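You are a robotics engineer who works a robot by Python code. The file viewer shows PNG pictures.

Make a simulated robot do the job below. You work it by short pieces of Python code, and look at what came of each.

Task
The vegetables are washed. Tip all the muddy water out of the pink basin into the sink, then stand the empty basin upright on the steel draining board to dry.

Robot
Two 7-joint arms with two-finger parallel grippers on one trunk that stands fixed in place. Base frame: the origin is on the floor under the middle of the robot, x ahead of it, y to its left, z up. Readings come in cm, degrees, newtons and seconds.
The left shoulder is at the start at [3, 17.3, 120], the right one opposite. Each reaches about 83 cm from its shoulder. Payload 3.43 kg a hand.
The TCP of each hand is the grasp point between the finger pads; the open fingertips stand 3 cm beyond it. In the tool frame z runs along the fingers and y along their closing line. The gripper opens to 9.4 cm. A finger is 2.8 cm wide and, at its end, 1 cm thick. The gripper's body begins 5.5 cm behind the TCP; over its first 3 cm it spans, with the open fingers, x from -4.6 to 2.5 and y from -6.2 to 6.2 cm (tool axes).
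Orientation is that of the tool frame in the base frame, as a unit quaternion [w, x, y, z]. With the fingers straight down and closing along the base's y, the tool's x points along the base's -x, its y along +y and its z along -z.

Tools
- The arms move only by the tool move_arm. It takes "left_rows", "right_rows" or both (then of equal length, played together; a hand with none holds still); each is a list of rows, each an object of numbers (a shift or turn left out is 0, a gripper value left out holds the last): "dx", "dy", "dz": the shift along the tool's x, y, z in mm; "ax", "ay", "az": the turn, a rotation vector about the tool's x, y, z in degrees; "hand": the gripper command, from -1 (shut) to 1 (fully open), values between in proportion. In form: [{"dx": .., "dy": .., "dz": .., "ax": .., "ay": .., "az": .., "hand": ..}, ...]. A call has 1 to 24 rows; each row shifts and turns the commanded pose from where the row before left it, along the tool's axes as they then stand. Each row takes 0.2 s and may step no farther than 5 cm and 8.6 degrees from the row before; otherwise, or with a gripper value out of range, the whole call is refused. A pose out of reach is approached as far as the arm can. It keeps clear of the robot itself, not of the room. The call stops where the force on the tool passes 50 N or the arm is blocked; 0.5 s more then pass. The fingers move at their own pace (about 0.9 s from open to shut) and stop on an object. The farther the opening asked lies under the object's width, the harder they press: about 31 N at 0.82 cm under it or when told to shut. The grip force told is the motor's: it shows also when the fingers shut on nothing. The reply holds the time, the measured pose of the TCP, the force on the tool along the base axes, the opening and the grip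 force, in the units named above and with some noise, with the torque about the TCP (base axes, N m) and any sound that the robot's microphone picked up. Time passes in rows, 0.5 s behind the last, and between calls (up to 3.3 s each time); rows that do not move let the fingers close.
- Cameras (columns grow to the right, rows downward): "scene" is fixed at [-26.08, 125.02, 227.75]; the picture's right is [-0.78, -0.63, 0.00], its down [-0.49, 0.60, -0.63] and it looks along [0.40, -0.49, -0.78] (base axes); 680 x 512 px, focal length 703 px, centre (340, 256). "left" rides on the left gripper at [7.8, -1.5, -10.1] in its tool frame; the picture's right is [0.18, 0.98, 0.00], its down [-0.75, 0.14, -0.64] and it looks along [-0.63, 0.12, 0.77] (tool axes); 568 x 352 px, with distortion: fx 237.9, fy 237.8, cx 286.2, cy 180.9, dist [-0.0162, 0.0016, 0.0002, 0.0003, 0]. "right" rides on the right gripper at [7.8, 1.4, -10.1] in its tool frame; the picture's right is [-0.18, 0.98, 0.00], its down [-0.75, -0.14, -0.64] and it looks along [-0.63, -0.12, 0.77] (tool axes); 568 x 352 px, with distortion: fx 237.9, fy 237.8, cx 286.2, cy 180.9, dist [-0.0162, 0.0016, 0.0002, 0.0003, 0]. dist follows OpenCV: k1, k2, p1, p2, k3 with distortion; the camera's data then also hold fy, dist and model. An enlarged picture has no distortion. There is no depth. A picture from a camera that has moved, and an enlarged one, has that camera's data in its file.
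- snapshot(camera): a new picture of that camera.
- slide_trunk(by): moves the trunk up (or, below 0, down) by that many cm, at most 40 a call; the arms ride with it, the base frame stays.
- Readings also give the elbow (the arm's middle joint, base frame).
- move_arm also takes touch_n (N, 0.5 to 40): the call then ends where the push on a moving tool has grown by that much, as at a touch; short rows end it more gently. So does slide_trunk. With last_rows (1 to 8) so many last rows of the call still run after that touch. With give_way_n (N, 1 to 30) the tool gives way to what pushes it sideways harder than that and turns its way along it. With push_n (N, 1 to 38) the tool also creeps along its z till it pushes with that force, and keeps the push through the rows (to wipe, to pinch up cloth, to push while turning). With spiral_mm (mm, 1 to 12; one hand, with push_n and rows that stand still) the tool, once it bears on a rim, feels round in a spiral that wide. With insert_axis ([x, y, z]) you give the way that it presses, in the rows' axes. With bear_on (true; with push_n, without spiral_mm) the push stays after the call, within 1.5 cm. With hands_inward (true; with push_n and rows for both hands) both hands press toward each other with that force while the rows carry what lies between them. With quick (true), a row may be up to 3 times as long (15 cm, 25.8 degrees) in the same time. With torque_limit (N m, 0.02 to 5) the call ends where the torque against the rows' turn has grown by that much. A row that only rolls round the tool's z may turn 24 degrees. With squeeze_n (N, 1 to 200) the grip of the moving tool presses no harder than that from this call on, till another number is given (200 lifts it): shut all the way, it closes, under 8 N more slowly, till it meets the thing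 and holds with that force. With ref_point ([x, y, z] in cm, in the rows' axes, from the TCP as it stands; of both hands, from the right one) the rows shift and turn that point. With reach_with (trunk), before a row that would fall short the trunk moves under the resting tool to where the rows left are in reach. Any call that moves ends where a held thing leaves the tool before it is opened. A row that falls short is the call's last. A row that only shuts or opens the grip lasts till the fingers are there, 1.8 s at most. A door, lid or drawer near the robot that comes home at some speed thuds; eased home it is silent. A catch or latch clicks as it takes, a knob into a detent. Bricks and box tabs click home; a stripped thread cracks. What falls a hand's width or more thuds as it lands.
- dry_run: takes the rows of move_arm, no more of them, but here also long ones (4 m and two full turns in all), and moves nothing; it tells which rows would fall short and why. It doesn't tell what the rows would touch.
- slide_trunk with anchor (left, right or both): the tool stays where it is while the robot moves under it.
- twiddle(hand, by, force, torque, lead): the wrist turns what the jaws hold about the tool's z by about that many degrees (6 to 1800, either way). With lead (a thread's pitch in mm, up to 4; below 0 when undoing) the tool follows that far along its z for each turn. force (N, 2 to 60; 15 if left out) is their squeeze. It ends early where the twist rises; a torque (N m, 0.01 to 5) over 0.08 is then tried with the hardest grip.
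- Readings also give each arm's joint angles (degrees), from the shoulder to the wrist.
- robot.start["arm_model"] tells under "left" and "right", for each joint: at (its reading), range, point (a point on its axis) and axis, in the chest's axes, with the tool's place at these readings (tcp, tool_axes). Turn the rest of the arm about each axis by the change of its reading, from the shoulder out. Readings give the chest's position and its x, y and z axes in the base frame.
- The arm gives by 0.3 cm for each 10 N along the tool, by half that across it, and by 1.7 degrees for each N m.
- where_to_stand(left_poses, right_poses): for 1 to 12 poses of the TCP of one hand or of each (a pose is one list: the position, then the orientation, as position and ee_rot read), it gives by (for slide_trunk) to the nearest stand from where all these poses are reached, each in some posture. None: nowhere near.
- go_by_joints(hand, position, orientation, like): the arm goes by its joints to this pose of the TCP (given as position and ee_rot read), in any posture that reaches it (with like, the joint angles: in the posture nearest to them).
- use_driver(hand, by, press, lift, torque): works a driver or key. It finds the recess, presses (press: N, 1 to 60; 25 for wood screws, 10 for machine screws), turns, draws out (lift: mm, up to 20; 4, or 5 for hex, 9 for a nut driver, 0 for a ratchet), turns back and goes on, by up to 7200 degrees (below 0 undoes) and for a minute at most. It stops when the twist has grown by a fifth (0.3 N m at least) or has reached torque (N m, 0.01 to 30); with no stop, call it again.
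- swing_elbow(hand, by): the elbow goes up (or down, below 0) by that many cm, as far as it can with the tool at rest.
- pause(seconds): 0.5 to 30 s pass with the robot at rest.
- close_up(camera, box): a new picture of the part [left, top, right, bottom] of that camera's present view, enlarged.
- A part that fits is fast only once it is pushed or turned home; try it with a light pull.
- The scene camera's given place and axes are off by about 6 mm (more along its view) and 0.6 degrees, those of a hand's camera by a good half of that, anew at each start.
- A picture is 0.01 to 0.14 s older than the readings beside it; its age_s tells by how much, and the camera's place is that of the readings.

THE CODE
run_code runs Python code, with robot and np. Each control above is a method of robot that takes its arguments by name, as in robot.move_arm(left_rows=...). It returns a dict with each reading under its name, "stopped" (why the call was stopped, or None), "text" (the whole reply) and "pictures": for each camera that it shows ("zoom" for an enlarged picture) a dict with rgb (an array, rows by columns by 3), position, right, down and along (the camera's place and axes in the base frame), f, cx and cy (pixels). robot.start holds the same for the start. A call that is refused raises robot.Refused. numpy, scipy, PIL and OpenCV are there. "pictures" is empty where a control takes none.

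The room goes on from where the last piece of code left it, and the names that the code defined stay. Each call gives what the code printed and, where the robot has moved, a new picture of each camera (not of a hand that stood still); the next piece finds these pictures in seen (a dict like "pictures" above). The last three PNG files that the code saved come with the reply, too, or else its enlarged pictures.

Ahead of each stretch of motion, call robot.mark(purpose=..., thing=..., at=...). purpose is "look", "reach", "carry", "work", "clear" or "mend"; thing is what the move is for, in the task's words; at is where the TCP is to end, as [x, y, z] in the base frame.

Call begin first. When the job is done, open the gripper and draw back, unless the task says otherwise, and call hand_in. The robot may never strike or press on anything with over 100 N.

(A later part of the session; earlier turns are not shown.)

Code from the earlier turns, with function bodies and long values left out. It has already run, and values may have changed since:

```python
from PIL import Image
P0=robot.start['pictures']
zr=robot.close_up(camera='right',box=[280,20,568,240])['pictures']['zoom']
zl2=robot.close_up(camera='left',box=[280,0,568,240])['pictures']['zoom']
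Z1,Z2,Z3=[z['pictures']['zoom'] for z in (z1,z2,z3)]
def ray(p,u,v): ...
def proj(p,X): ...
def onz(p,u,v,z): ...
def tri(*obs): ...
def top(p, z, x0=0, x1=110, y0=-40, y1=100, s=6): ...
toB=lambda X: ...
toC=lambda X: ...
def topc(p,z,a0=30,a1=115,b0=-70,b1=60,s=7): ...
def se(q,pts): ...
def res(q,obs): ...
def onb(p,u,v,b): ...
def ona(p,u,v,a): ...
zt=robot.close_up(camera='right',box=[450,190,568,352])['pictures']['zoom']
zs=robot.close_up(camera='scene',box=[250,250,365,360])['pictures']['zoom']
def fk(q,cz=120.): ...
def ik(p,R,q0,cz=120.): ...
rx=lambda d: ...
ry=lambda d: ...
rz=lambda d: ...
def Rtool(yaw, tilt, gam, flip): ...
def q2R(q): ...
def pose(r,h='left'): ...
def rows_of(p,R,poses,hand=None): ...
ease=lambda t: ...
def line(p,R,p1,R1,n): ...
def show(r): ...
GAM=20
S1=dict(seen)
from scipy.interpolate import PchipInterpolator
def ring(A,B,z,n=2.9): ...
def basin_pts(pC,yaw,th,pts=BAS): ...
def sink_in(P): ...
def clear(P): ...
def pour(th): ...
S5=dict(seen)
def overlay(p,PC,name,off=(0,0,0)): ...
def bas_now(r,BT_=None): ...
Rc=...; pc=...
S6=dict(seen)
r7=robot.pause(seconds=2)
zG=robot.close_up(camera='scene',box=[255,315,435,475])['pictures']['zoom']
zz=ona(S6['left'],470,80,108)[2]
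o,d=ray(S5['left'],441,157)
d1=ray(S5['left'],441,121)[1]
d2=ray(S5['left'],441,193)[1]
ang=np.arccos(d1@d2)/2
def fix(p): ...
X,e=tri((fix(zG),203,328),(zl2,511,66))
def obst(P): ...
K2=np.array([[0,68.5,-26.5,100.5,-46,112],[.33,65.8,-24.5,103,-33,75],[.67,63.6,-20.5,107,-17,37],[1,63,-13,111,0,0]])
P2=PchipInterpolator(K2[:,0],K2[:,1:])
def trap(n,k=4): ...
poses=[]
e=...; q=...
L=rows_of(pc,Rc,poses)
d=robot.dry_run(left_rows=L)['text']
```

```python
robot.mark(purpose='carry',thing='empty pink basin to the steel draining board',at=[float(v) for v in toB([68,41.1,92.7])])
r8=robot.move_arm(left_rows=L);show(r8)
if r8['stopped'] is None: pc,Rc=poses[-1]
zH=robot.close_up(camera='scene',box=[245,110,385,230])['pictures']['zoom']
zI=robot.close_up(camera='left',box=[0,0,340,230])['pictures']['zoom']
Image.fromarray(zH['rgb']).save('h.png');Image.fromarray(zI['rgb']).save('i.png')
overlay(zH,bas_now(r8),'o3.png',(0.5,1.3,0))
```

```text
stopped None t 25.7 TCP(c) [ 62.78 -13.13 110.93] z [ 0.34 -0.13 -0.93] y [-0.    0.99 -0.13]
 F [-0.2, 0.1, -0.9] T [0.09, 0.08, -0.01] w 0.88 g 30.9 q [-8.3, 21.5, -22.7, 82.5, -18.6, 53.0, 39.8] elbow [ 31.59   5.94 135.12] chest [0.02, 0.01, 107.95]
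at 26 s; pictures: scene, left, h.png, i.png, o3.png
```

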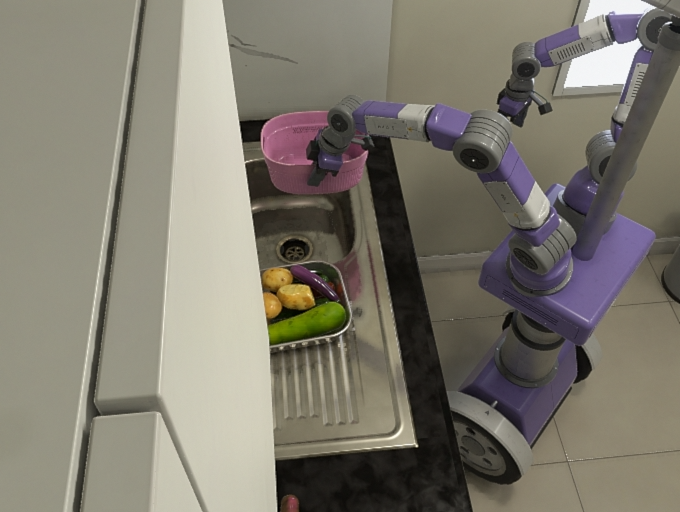

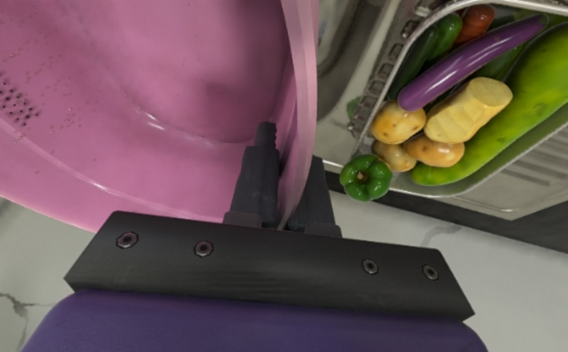

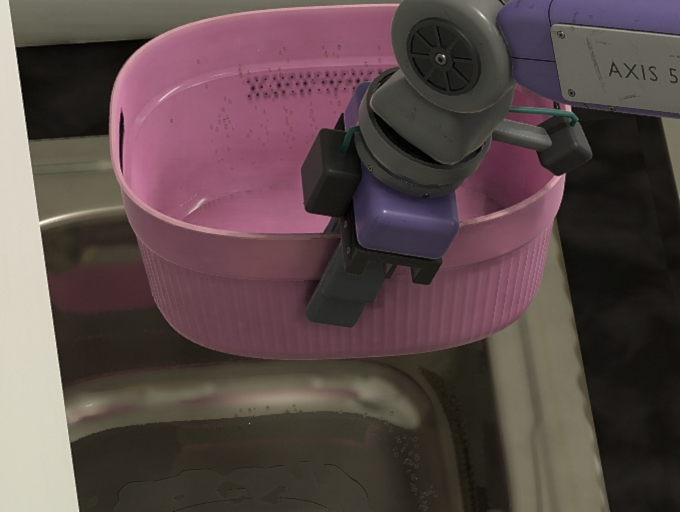

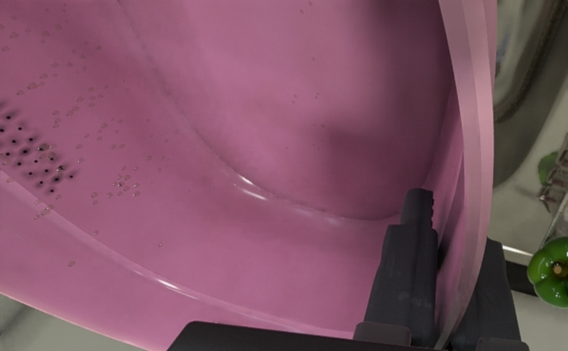

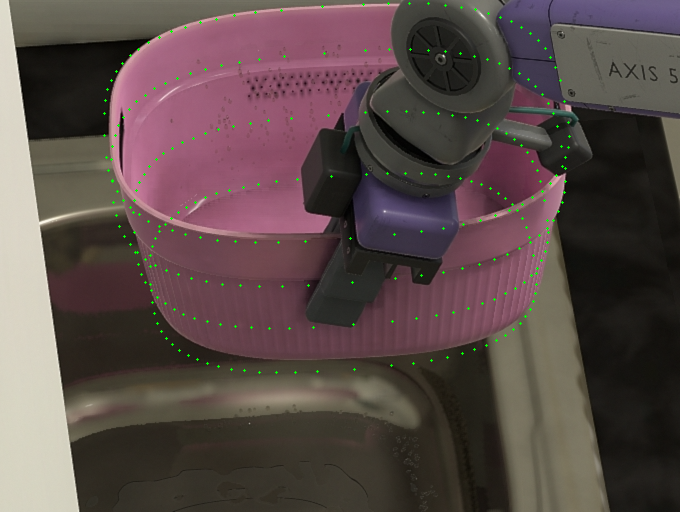

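```python
S8=dict(seen)
X,e=tri((S5['left'],441,157),(S8['left'],366,177));print('pepper',toC(X),e)
K3=np.array([[0,63,-13,111,0],[.35,64,8,111.5,1],[.68,66,29,110.5,2.5],[.86,67.6,39.3,106,3],[1,68,41.2,99.5,3]])
P3=PchipInterpolator(K3[:,0],K3[:,1:])
poses=[];q=np.array(r8['left_joint angles'])
for s in trap(22):
    v=P3(s);p,R=toB(v[:3]),Rtool(v[3],-8,GAM,0);poses.append((p,R));q,e=ik(p,R,q,107.9);pts=fk(q,107.9)[2]
    print(v.round(0),obst(basin_pts(v[:3],v[3],0)),'el',toC(pts[3]).round(0),'wr',toC(pts[5]).round(0),round(e,2))
L=rows_of(pc,Rc,poses)
d=robot.dry_run(left_rows=L)['text'];print(d)
if d.startswith('every') and toC(X)[2]<96:
    r9=robot.move_arm(left_rows=L);show(r9)
    if r9['stopped'] is None: pc,Rc=poses[-1]
    zJ=robot.close_up(camera='scene',box=[250,295,430,475])['pictures']['zoom']
    Image.fromarray(zJ['rgb']).save('h.png');overlay(zJ,bas_now(r9),'o3.png',(0.3,0.8,0))
```

```text
pepper [83.81  1.46 93.91] [0.06, 0.06]
[ 63. -12. 111.   0.] spout 6.5 tray 11.8 pepper 15.5 sink 18.9 el [ 31.   7. 135.] wr [ 56. -10. 130.] 0.0
[ 63. -11. 111.   0.] spout 7.1 tray 10.7 pepper 14.4 sink 19.0 el [ 31.   8. 136.] wr [ 56.  -8. 130.] 0.0
[ 63.  -8. 111.   0.] spout 8.2 tray 9.2 pepper 12.7 sink 19.1 el [ 31.   9. 136.] wr [ 56.  -6. 130.] 0.0
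[ 63.  -5. 111.   0.] spout 10.1 tray 7.9 pepper 10.8 sink 19.2 el [ 30.  11. 136.] wr [ 56.  -3. 130.] 0.0
[ 63.  -2. 111.   0.] spout 12.2 tray 7.6 pepper 9.1 sink 19.3 el [ 29.  12. 137.] wr [ 56.   1. 131.] 0.0
[ 64.   1. 111.   1.] spout 14.7 tray 7.7 pepper 7.8 sink 19.4 el [ 29.  13. 137.] wr [ 57.   4. 131.] 0.0
[ 64.   4. 111.   1.] spout 17.2 tray 7.7 pepper 6.9 sink 19.4 el [ 28.  14. 137.] wr [ 57.   7. 131.] 0.0
[ 64.   8. 111.   1.] spout 20.0 tray 7.7 pepper 6.5 sink 19.4 el [ 28.  15. 137.] wr [ 57.  10. 131.] 0.0
[ 64.  11. 111.   1.] spout 22.9 tray 7.7 pepper 6.3 sink 19.4 el [ 28.  16. 137.] wr [ 57.  13. 131.] 0.0
[ 64.  14. 111.   1.] spout 25.9 tray 7.6 pepper 6.3 sink 19.3 el [ 28.  16. 137.] wr [ 57.  17. 130.] 0.0
[ 65.  18. 111.   2.] spout 29.0 tray 7.5 pepper 6.9 sink 19.2 el [ 29.  17. 136.] wr [ 58.  20. 130.] 0.0
[ 65.  21. 111.   2.] spout 32.1 tray 7.3 pepper 8.0 sink 19.0 el [ 29.  17. 136.] wr [ 58.  23. 130.] 0.0
[ 65.  24. 111.   2.] spout 35.3 tray 7.1 pepper 9.5 sink 18.8 el [ 30.  17. 135.] wr [ 58.  27. 130.] 0.0
[ 66.  28. 111.   2.] spout 38.3 tray 6.8 pepper 11.5 sink 18.5 el [ 32.  18. 134.] wr [ 59.  30. 130.] 0.0
[ 66.  31. 110.   3.] spout 41.4 tray 6.4 pepper 13.7 sink 18.1 el [ 33.  18. 133.] wr [ 59.  33. 129.] 0.0
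[ 67.  35. 109.   3.] spout 44.8 tray 5.2 pepper 16.2 sink 16.9 el [ 35.  20. 131.] wr [ 60.  37. 128.] 0.0
[ 67.  38. 107.   3.] spout 47.7 tray 3.7 pepper 18.4 sink 15.4 el [ 37.  21. 129.] wr [ 60.  40. 127.] 0.0
[ 68.  39. 106.   3.] spout 49.4 tray 2.4 pepper 19.7 sink 13.6 el [ 38.  23. 127.] wr [ 60.  42. 125.] 0.0
[ 68.  40. 104.   3.] spout 50.4 tray 2.4 pepper 20.2 sink 11.5 el [ 38.  23. 126.] wr [ 61.  43. 123.] 0.0
[ 68.  41. 102.   3.] spout 51.1 tray 2.9 pepper 20.4 sink 9.5 el [ 39.  24. 125.] wr [ 61.  43. 121.] 0.0
[ 68.  41. 100.   3.] spout 51.4 tray 2.5 pepper 20.2 sink 8.1 el [ 39.  24. 124.] wr [ 61.  43. 119.] 0.0
[ 68.  41. 100.   3.] spout 51.5 tray 2.4 pepper 20.0 sink 7.4 el [ 39.  24. 124.] wr [ 61.  44. 119.] 0.0
every row is in reach
stopped None t 30.5 TCP(c) [68.   41.25 99.5 ] z [ 0.35 -0.11 -0.93] y [-0.05  0.99 -0.13]
 F [-0.3, -0.1, -1.6] T [0.06, 0.08, 0.03] w 0.88 g 31.4 q [63.4, 35.3, -31.7, 56.2, 38.6, 63.4, -47.9] elbow [ 39.06  23.67 124.16] chest [0.01, 0.02, 107.95]
at 30 s; pictures: scene, left, h.png, o3.png
```

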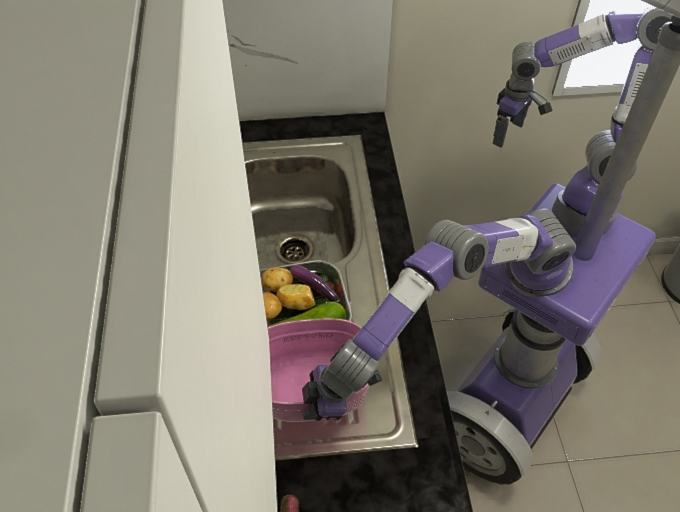

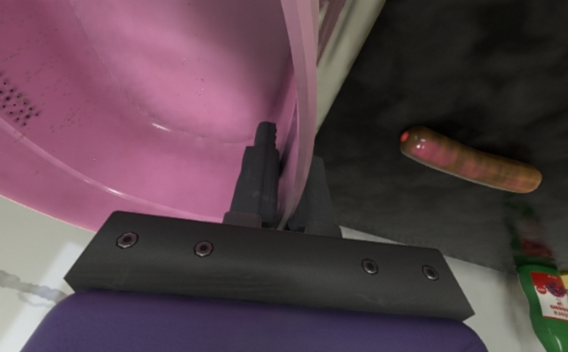

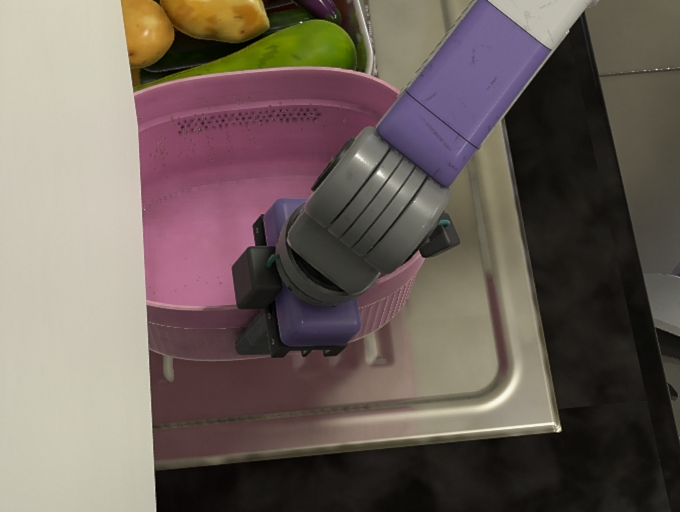

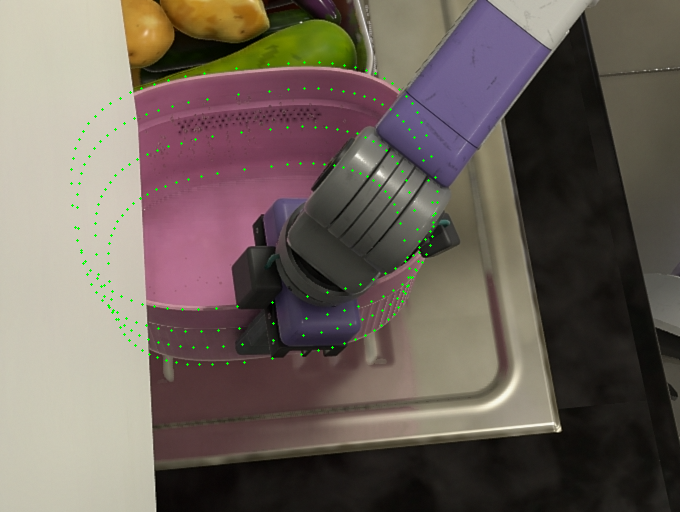

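```python
S9=dict(seen)
for z in (83.5,84.3,85): print(z,toC(onz(S9['left'],384,3,z)),toC(onz(S9['left'],322,121,z)),'scene',toC(onz(zJ,300,456,z))-[.3,.8,0],toC(onz(zJ,300,406,z))-[.3,.8,0])
for z in (89,90,91): print('tray left rim',z,toC(onz(S8['left'],560,130,z)),toC(onz(S8['left'],500,168,z)),toC(onz(S8['left'],470,188,z)), toC(onz(zs,300,430,z))-[.3,.9,0])
B=bas_now(r9);print(B[-72:].min(0),B[-72:].max(0),B[:72].min(0),B[:72].max(0))
```

```text
83.5 [64.79 45.47 83.5 ] [78.65 45.37 83.5 ] scene [66.42 44.94 83.5 ] [66.06 40.95 83.5 ]
84.3 [64.52 45.29 84.3 ] [77.9  45.19 84.3 ] scene [66.44 45.27 84.3 ] [66.08 41.31 84.3 ]
85 [64.29 45.13 85.  ] [77.25 45.04 85.  ] scene [66.46 45.57 85.  ] [66.1  41.63 85.  ]
tray left rim 89 [69.1 21.7 89. ] [78.32 22.27 89.  ] [85.11 22.93 89.  ] [70.31 19.46 89.  ]
tray left rim 90 [68.51 20.49 90.  ] [77.42 21.03 90.  ] [83.97 21.67 90.  ] [70.3  20.08 90.  ]
tray left rim 91 [67.93 19.27 91.  ] [76.51 19.8  91.  ] [82.83 20.42 91.  ] [70.3  20.71 91.  ]
[56.95 23.72 90.49] [79.83 40.31 90.69] [ 55.28  22.02 102.27] [ 81.38  41.82 102.5 ]
at 30 s; pictures: none, as the robot has not moved
```

```python
steps=np.r_[[.5]*10,[.3]*2,[.2]*12];cs=np.cumsum(steps)
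poses=[(pc+toB([0,-0.2*min(1,s/4),-s]),Rc) for s in cs]
L=rows_of(pc,Rc,poses)
robot.mark(purpose='carry',thing='empty pink basin onto the steel draining board',at=[float(v) for v in toB([68,41.0,92.7])])
r10=robot.move_arm(left_rows=L,touch_n=3);show(r10);print(r10['text'][:300])
zJ=robot.close_up(camera='scene',box=[250,295,430,475])['pictures']['zoom']
Image.fromarray(zJ['rgb']).save('h.png');overlay(zJ,bas_now(r10),'o3.png',(0.3,0.8,0))
```

```text
stopped stopped in row 18 (left hand): the force on the tool changed by as much as was asked; the commanded pose now lies on the row's line, as far along as the tool got t 34.5 TCP(c) [68.   40.9  93.21] z [ 0.35 -0.12 -0.93] y [-0.05  0.99 -0.15]
 F [-0.8, -0.1, 1.0] T [0.04, -0.07, -0.04] w 0.88 g 30.6 q [64.8, 39.4, -28.9, 60.2, 41.2, 56.5, -51.9] elbow [ 39.59  24.39 122.23] chest [0.03, 0.03, 107.87]
time_s: 34.5
left_position: [19.16, 77.0, 93.21]
left_ee_rot: [0.189, -0.412, 0.891, 0.006]
left_wrist_force: [-0.8, -0.1, 1.0]
left_torque: [0.04, -0.07, -0.04]
left_width: 0.88
left_gripper_force: 30.6
left_joint angles: [64.8, 39.4, -28.9, 60.2, 41.2, 56.5, -51.9]
left_elbow: [10.75, 45.24, 122.2
at 34 s; pictures: scene, left, h.png, o3.png
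```

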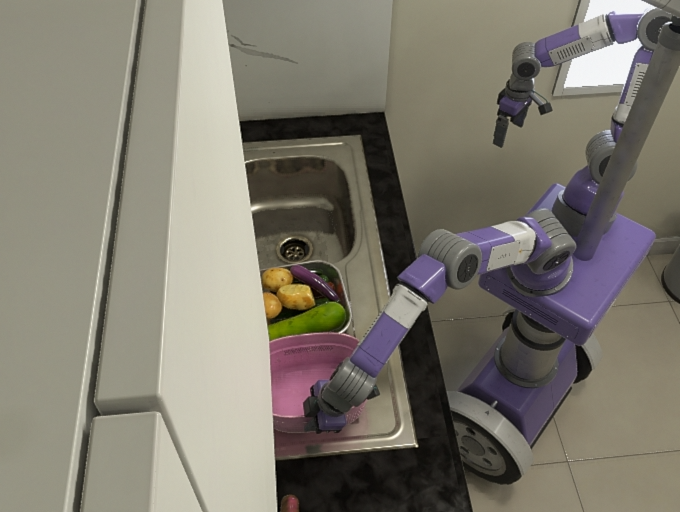

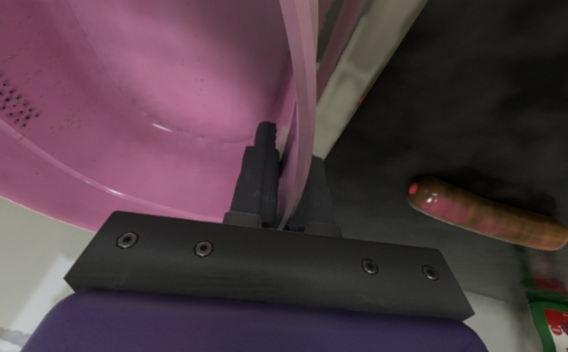

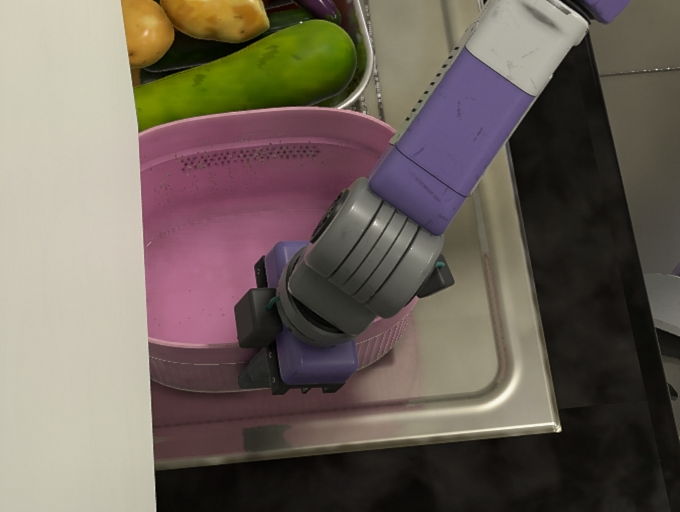

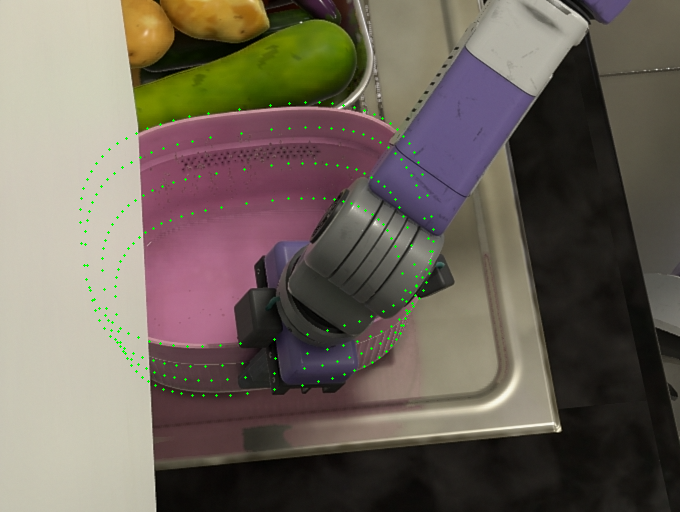

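```python
pc,_=pose(r10)
c0=toC(pc);up=-toC(Rc[:,2])
K4=np.array([[0,*c0],[.4,*(c0+9.5*up)],[1,52,40,110]])
P4=PchipInterpolator(K4[:,0],K4[:,1:])
poses=[(toB(P4(s)),Rc) for s in ease(np.linspace(0,1,13)[1:])]
L=[{'hand':0.1}]+rows_of(pc,Rc,poses,np.interp(np.arange(12),[0,4,10],[.1,.1,1]))
print(robot.dry_run(left_rows=L)['text'])
robot.mark(purpose='clear',thing='pink basin',at=[float(v) for v in poses[-1][0]])
r11=robot.move_arm(left_rows=L);show(r11);print(r11['text'])
zJ=robot.close_up(camera='scene',box=[250,295,430,475])['pictures']['zoom']
zK=robot.close_up(camera='scene',box=[230,130,400,290])['pictures']['zoom']
zM=robot.close_up(camera='scene',box=[250,250,365,360])['pictures']['zoom']
```

```text
every row is in reach
stopped None t 38.1 TCP(c) [ 52.02  40.   109.84] z [ 0.35 -0.11 -0.93] y [-0.05  0.99 -0.13]
 F [-0.5, 0.3, 0.1] T [-0.02, -0.05, -0.04] w 9.41 g 0.1 q [58.9, 2.2, -34.1, 89.7, 24.6, 61.2, -53.5] elbow [ 25.32  20.77 136.56] chest [0.03, 0.03, 107.87]
time_s: 38.1
left_position: [8.5, 65.07, 109.84]
left_ee_rot: [0.185, -0.41, 0.893, 0.01]
left_wrist_force: [-0.5, 0.3, 0.1]
left_torque: [-0.02, -0.05, -0.04]
left_width: 9.41
left_gripper_force: 0.1
left_joint angles: [58.9, 2.2, -34.1, 89.7, 24.6, 61.2, -53.5]
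left_elbow: [3.22, 32.59, 136.56]
right_position: [29.96, -16.07, 104.41]
right_ee_rot: [0.0, -0.001, 1.0, -0.001]
right_wrist_force: [0.4, -0.3, -0.3]
right_torque: [0.02, 0.0, 0.0]
right_width: 9.41
right_gripper_force: 0.1
right_joint angles: [-26.3, -0.8, -11.6, 131.8, -23.6, 56.7, 29.1]
right_elbow: [5.74, -27.78, 138.47]
left joints allow a turn about the tool's z of: [110.0, -220.0]
trunk travel left (down, up): [-19.6, 21.4]
chest position: [0.03, 0.03, 107.87]
chest axes: [[1.0, 0.0, 0.0], [0.0, 1.0, 0.0], [0.0, 0.0, 1.0]]
at 38 s; pictures: scene, left, 054_zoom.png, 055_zoom.png, 056_zoom.png
```

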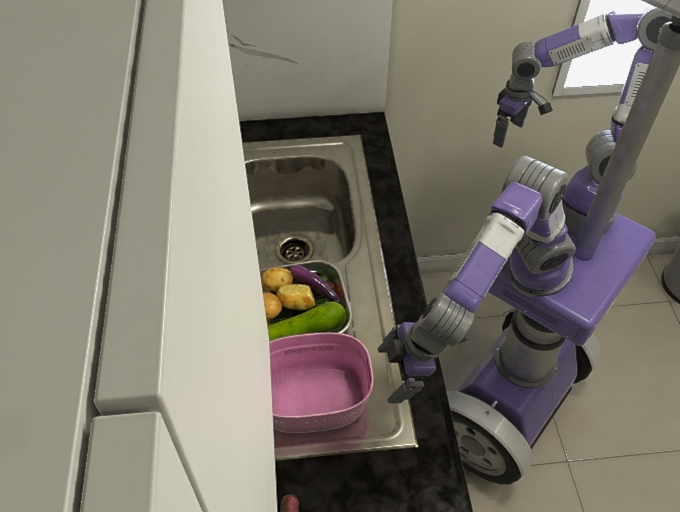

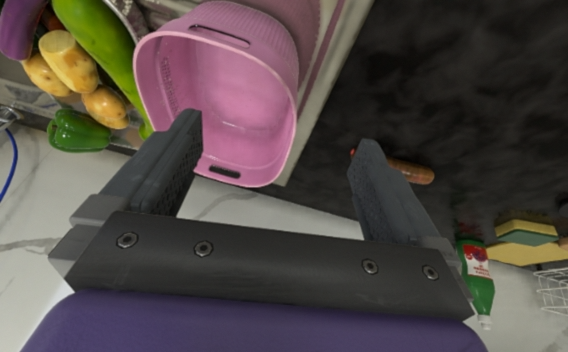

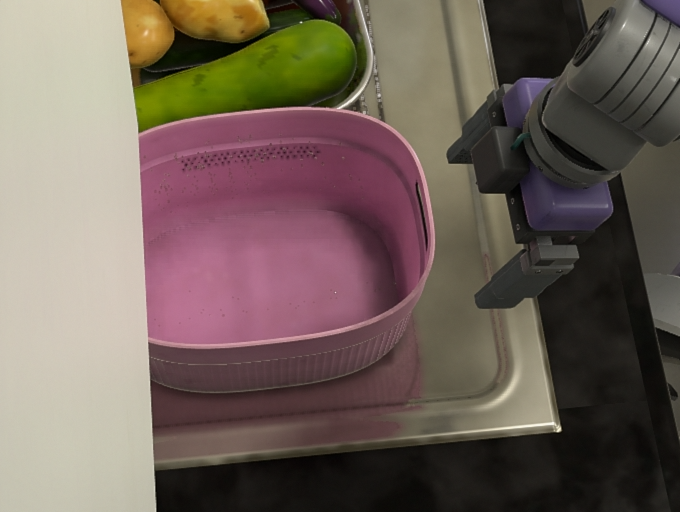

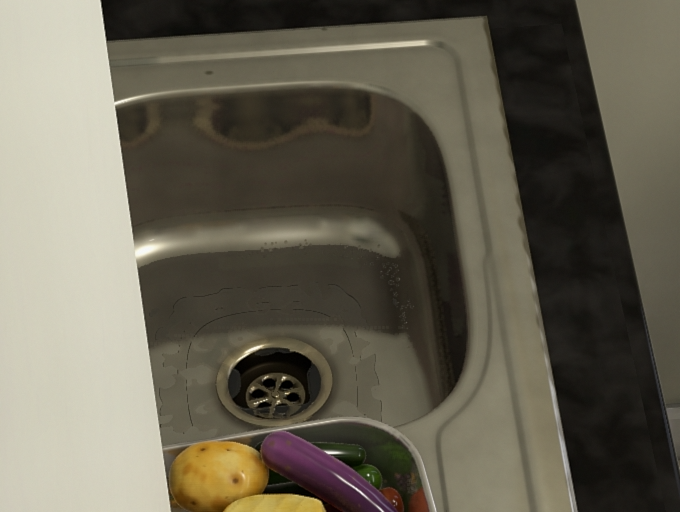

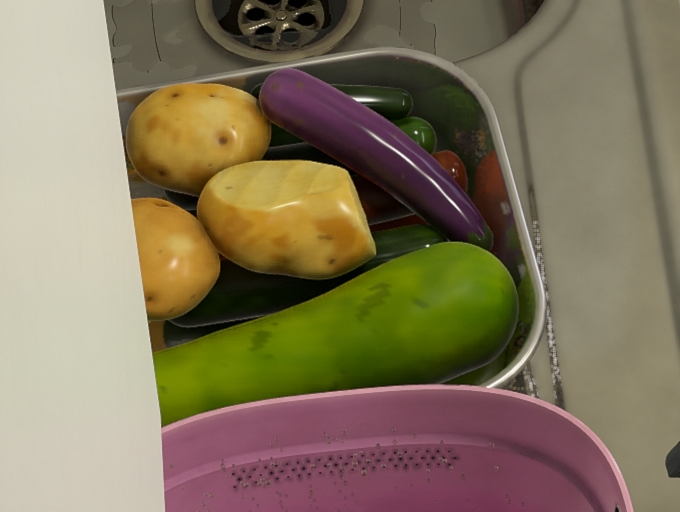

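Request:
hand_in()

```text
Handed in.
```

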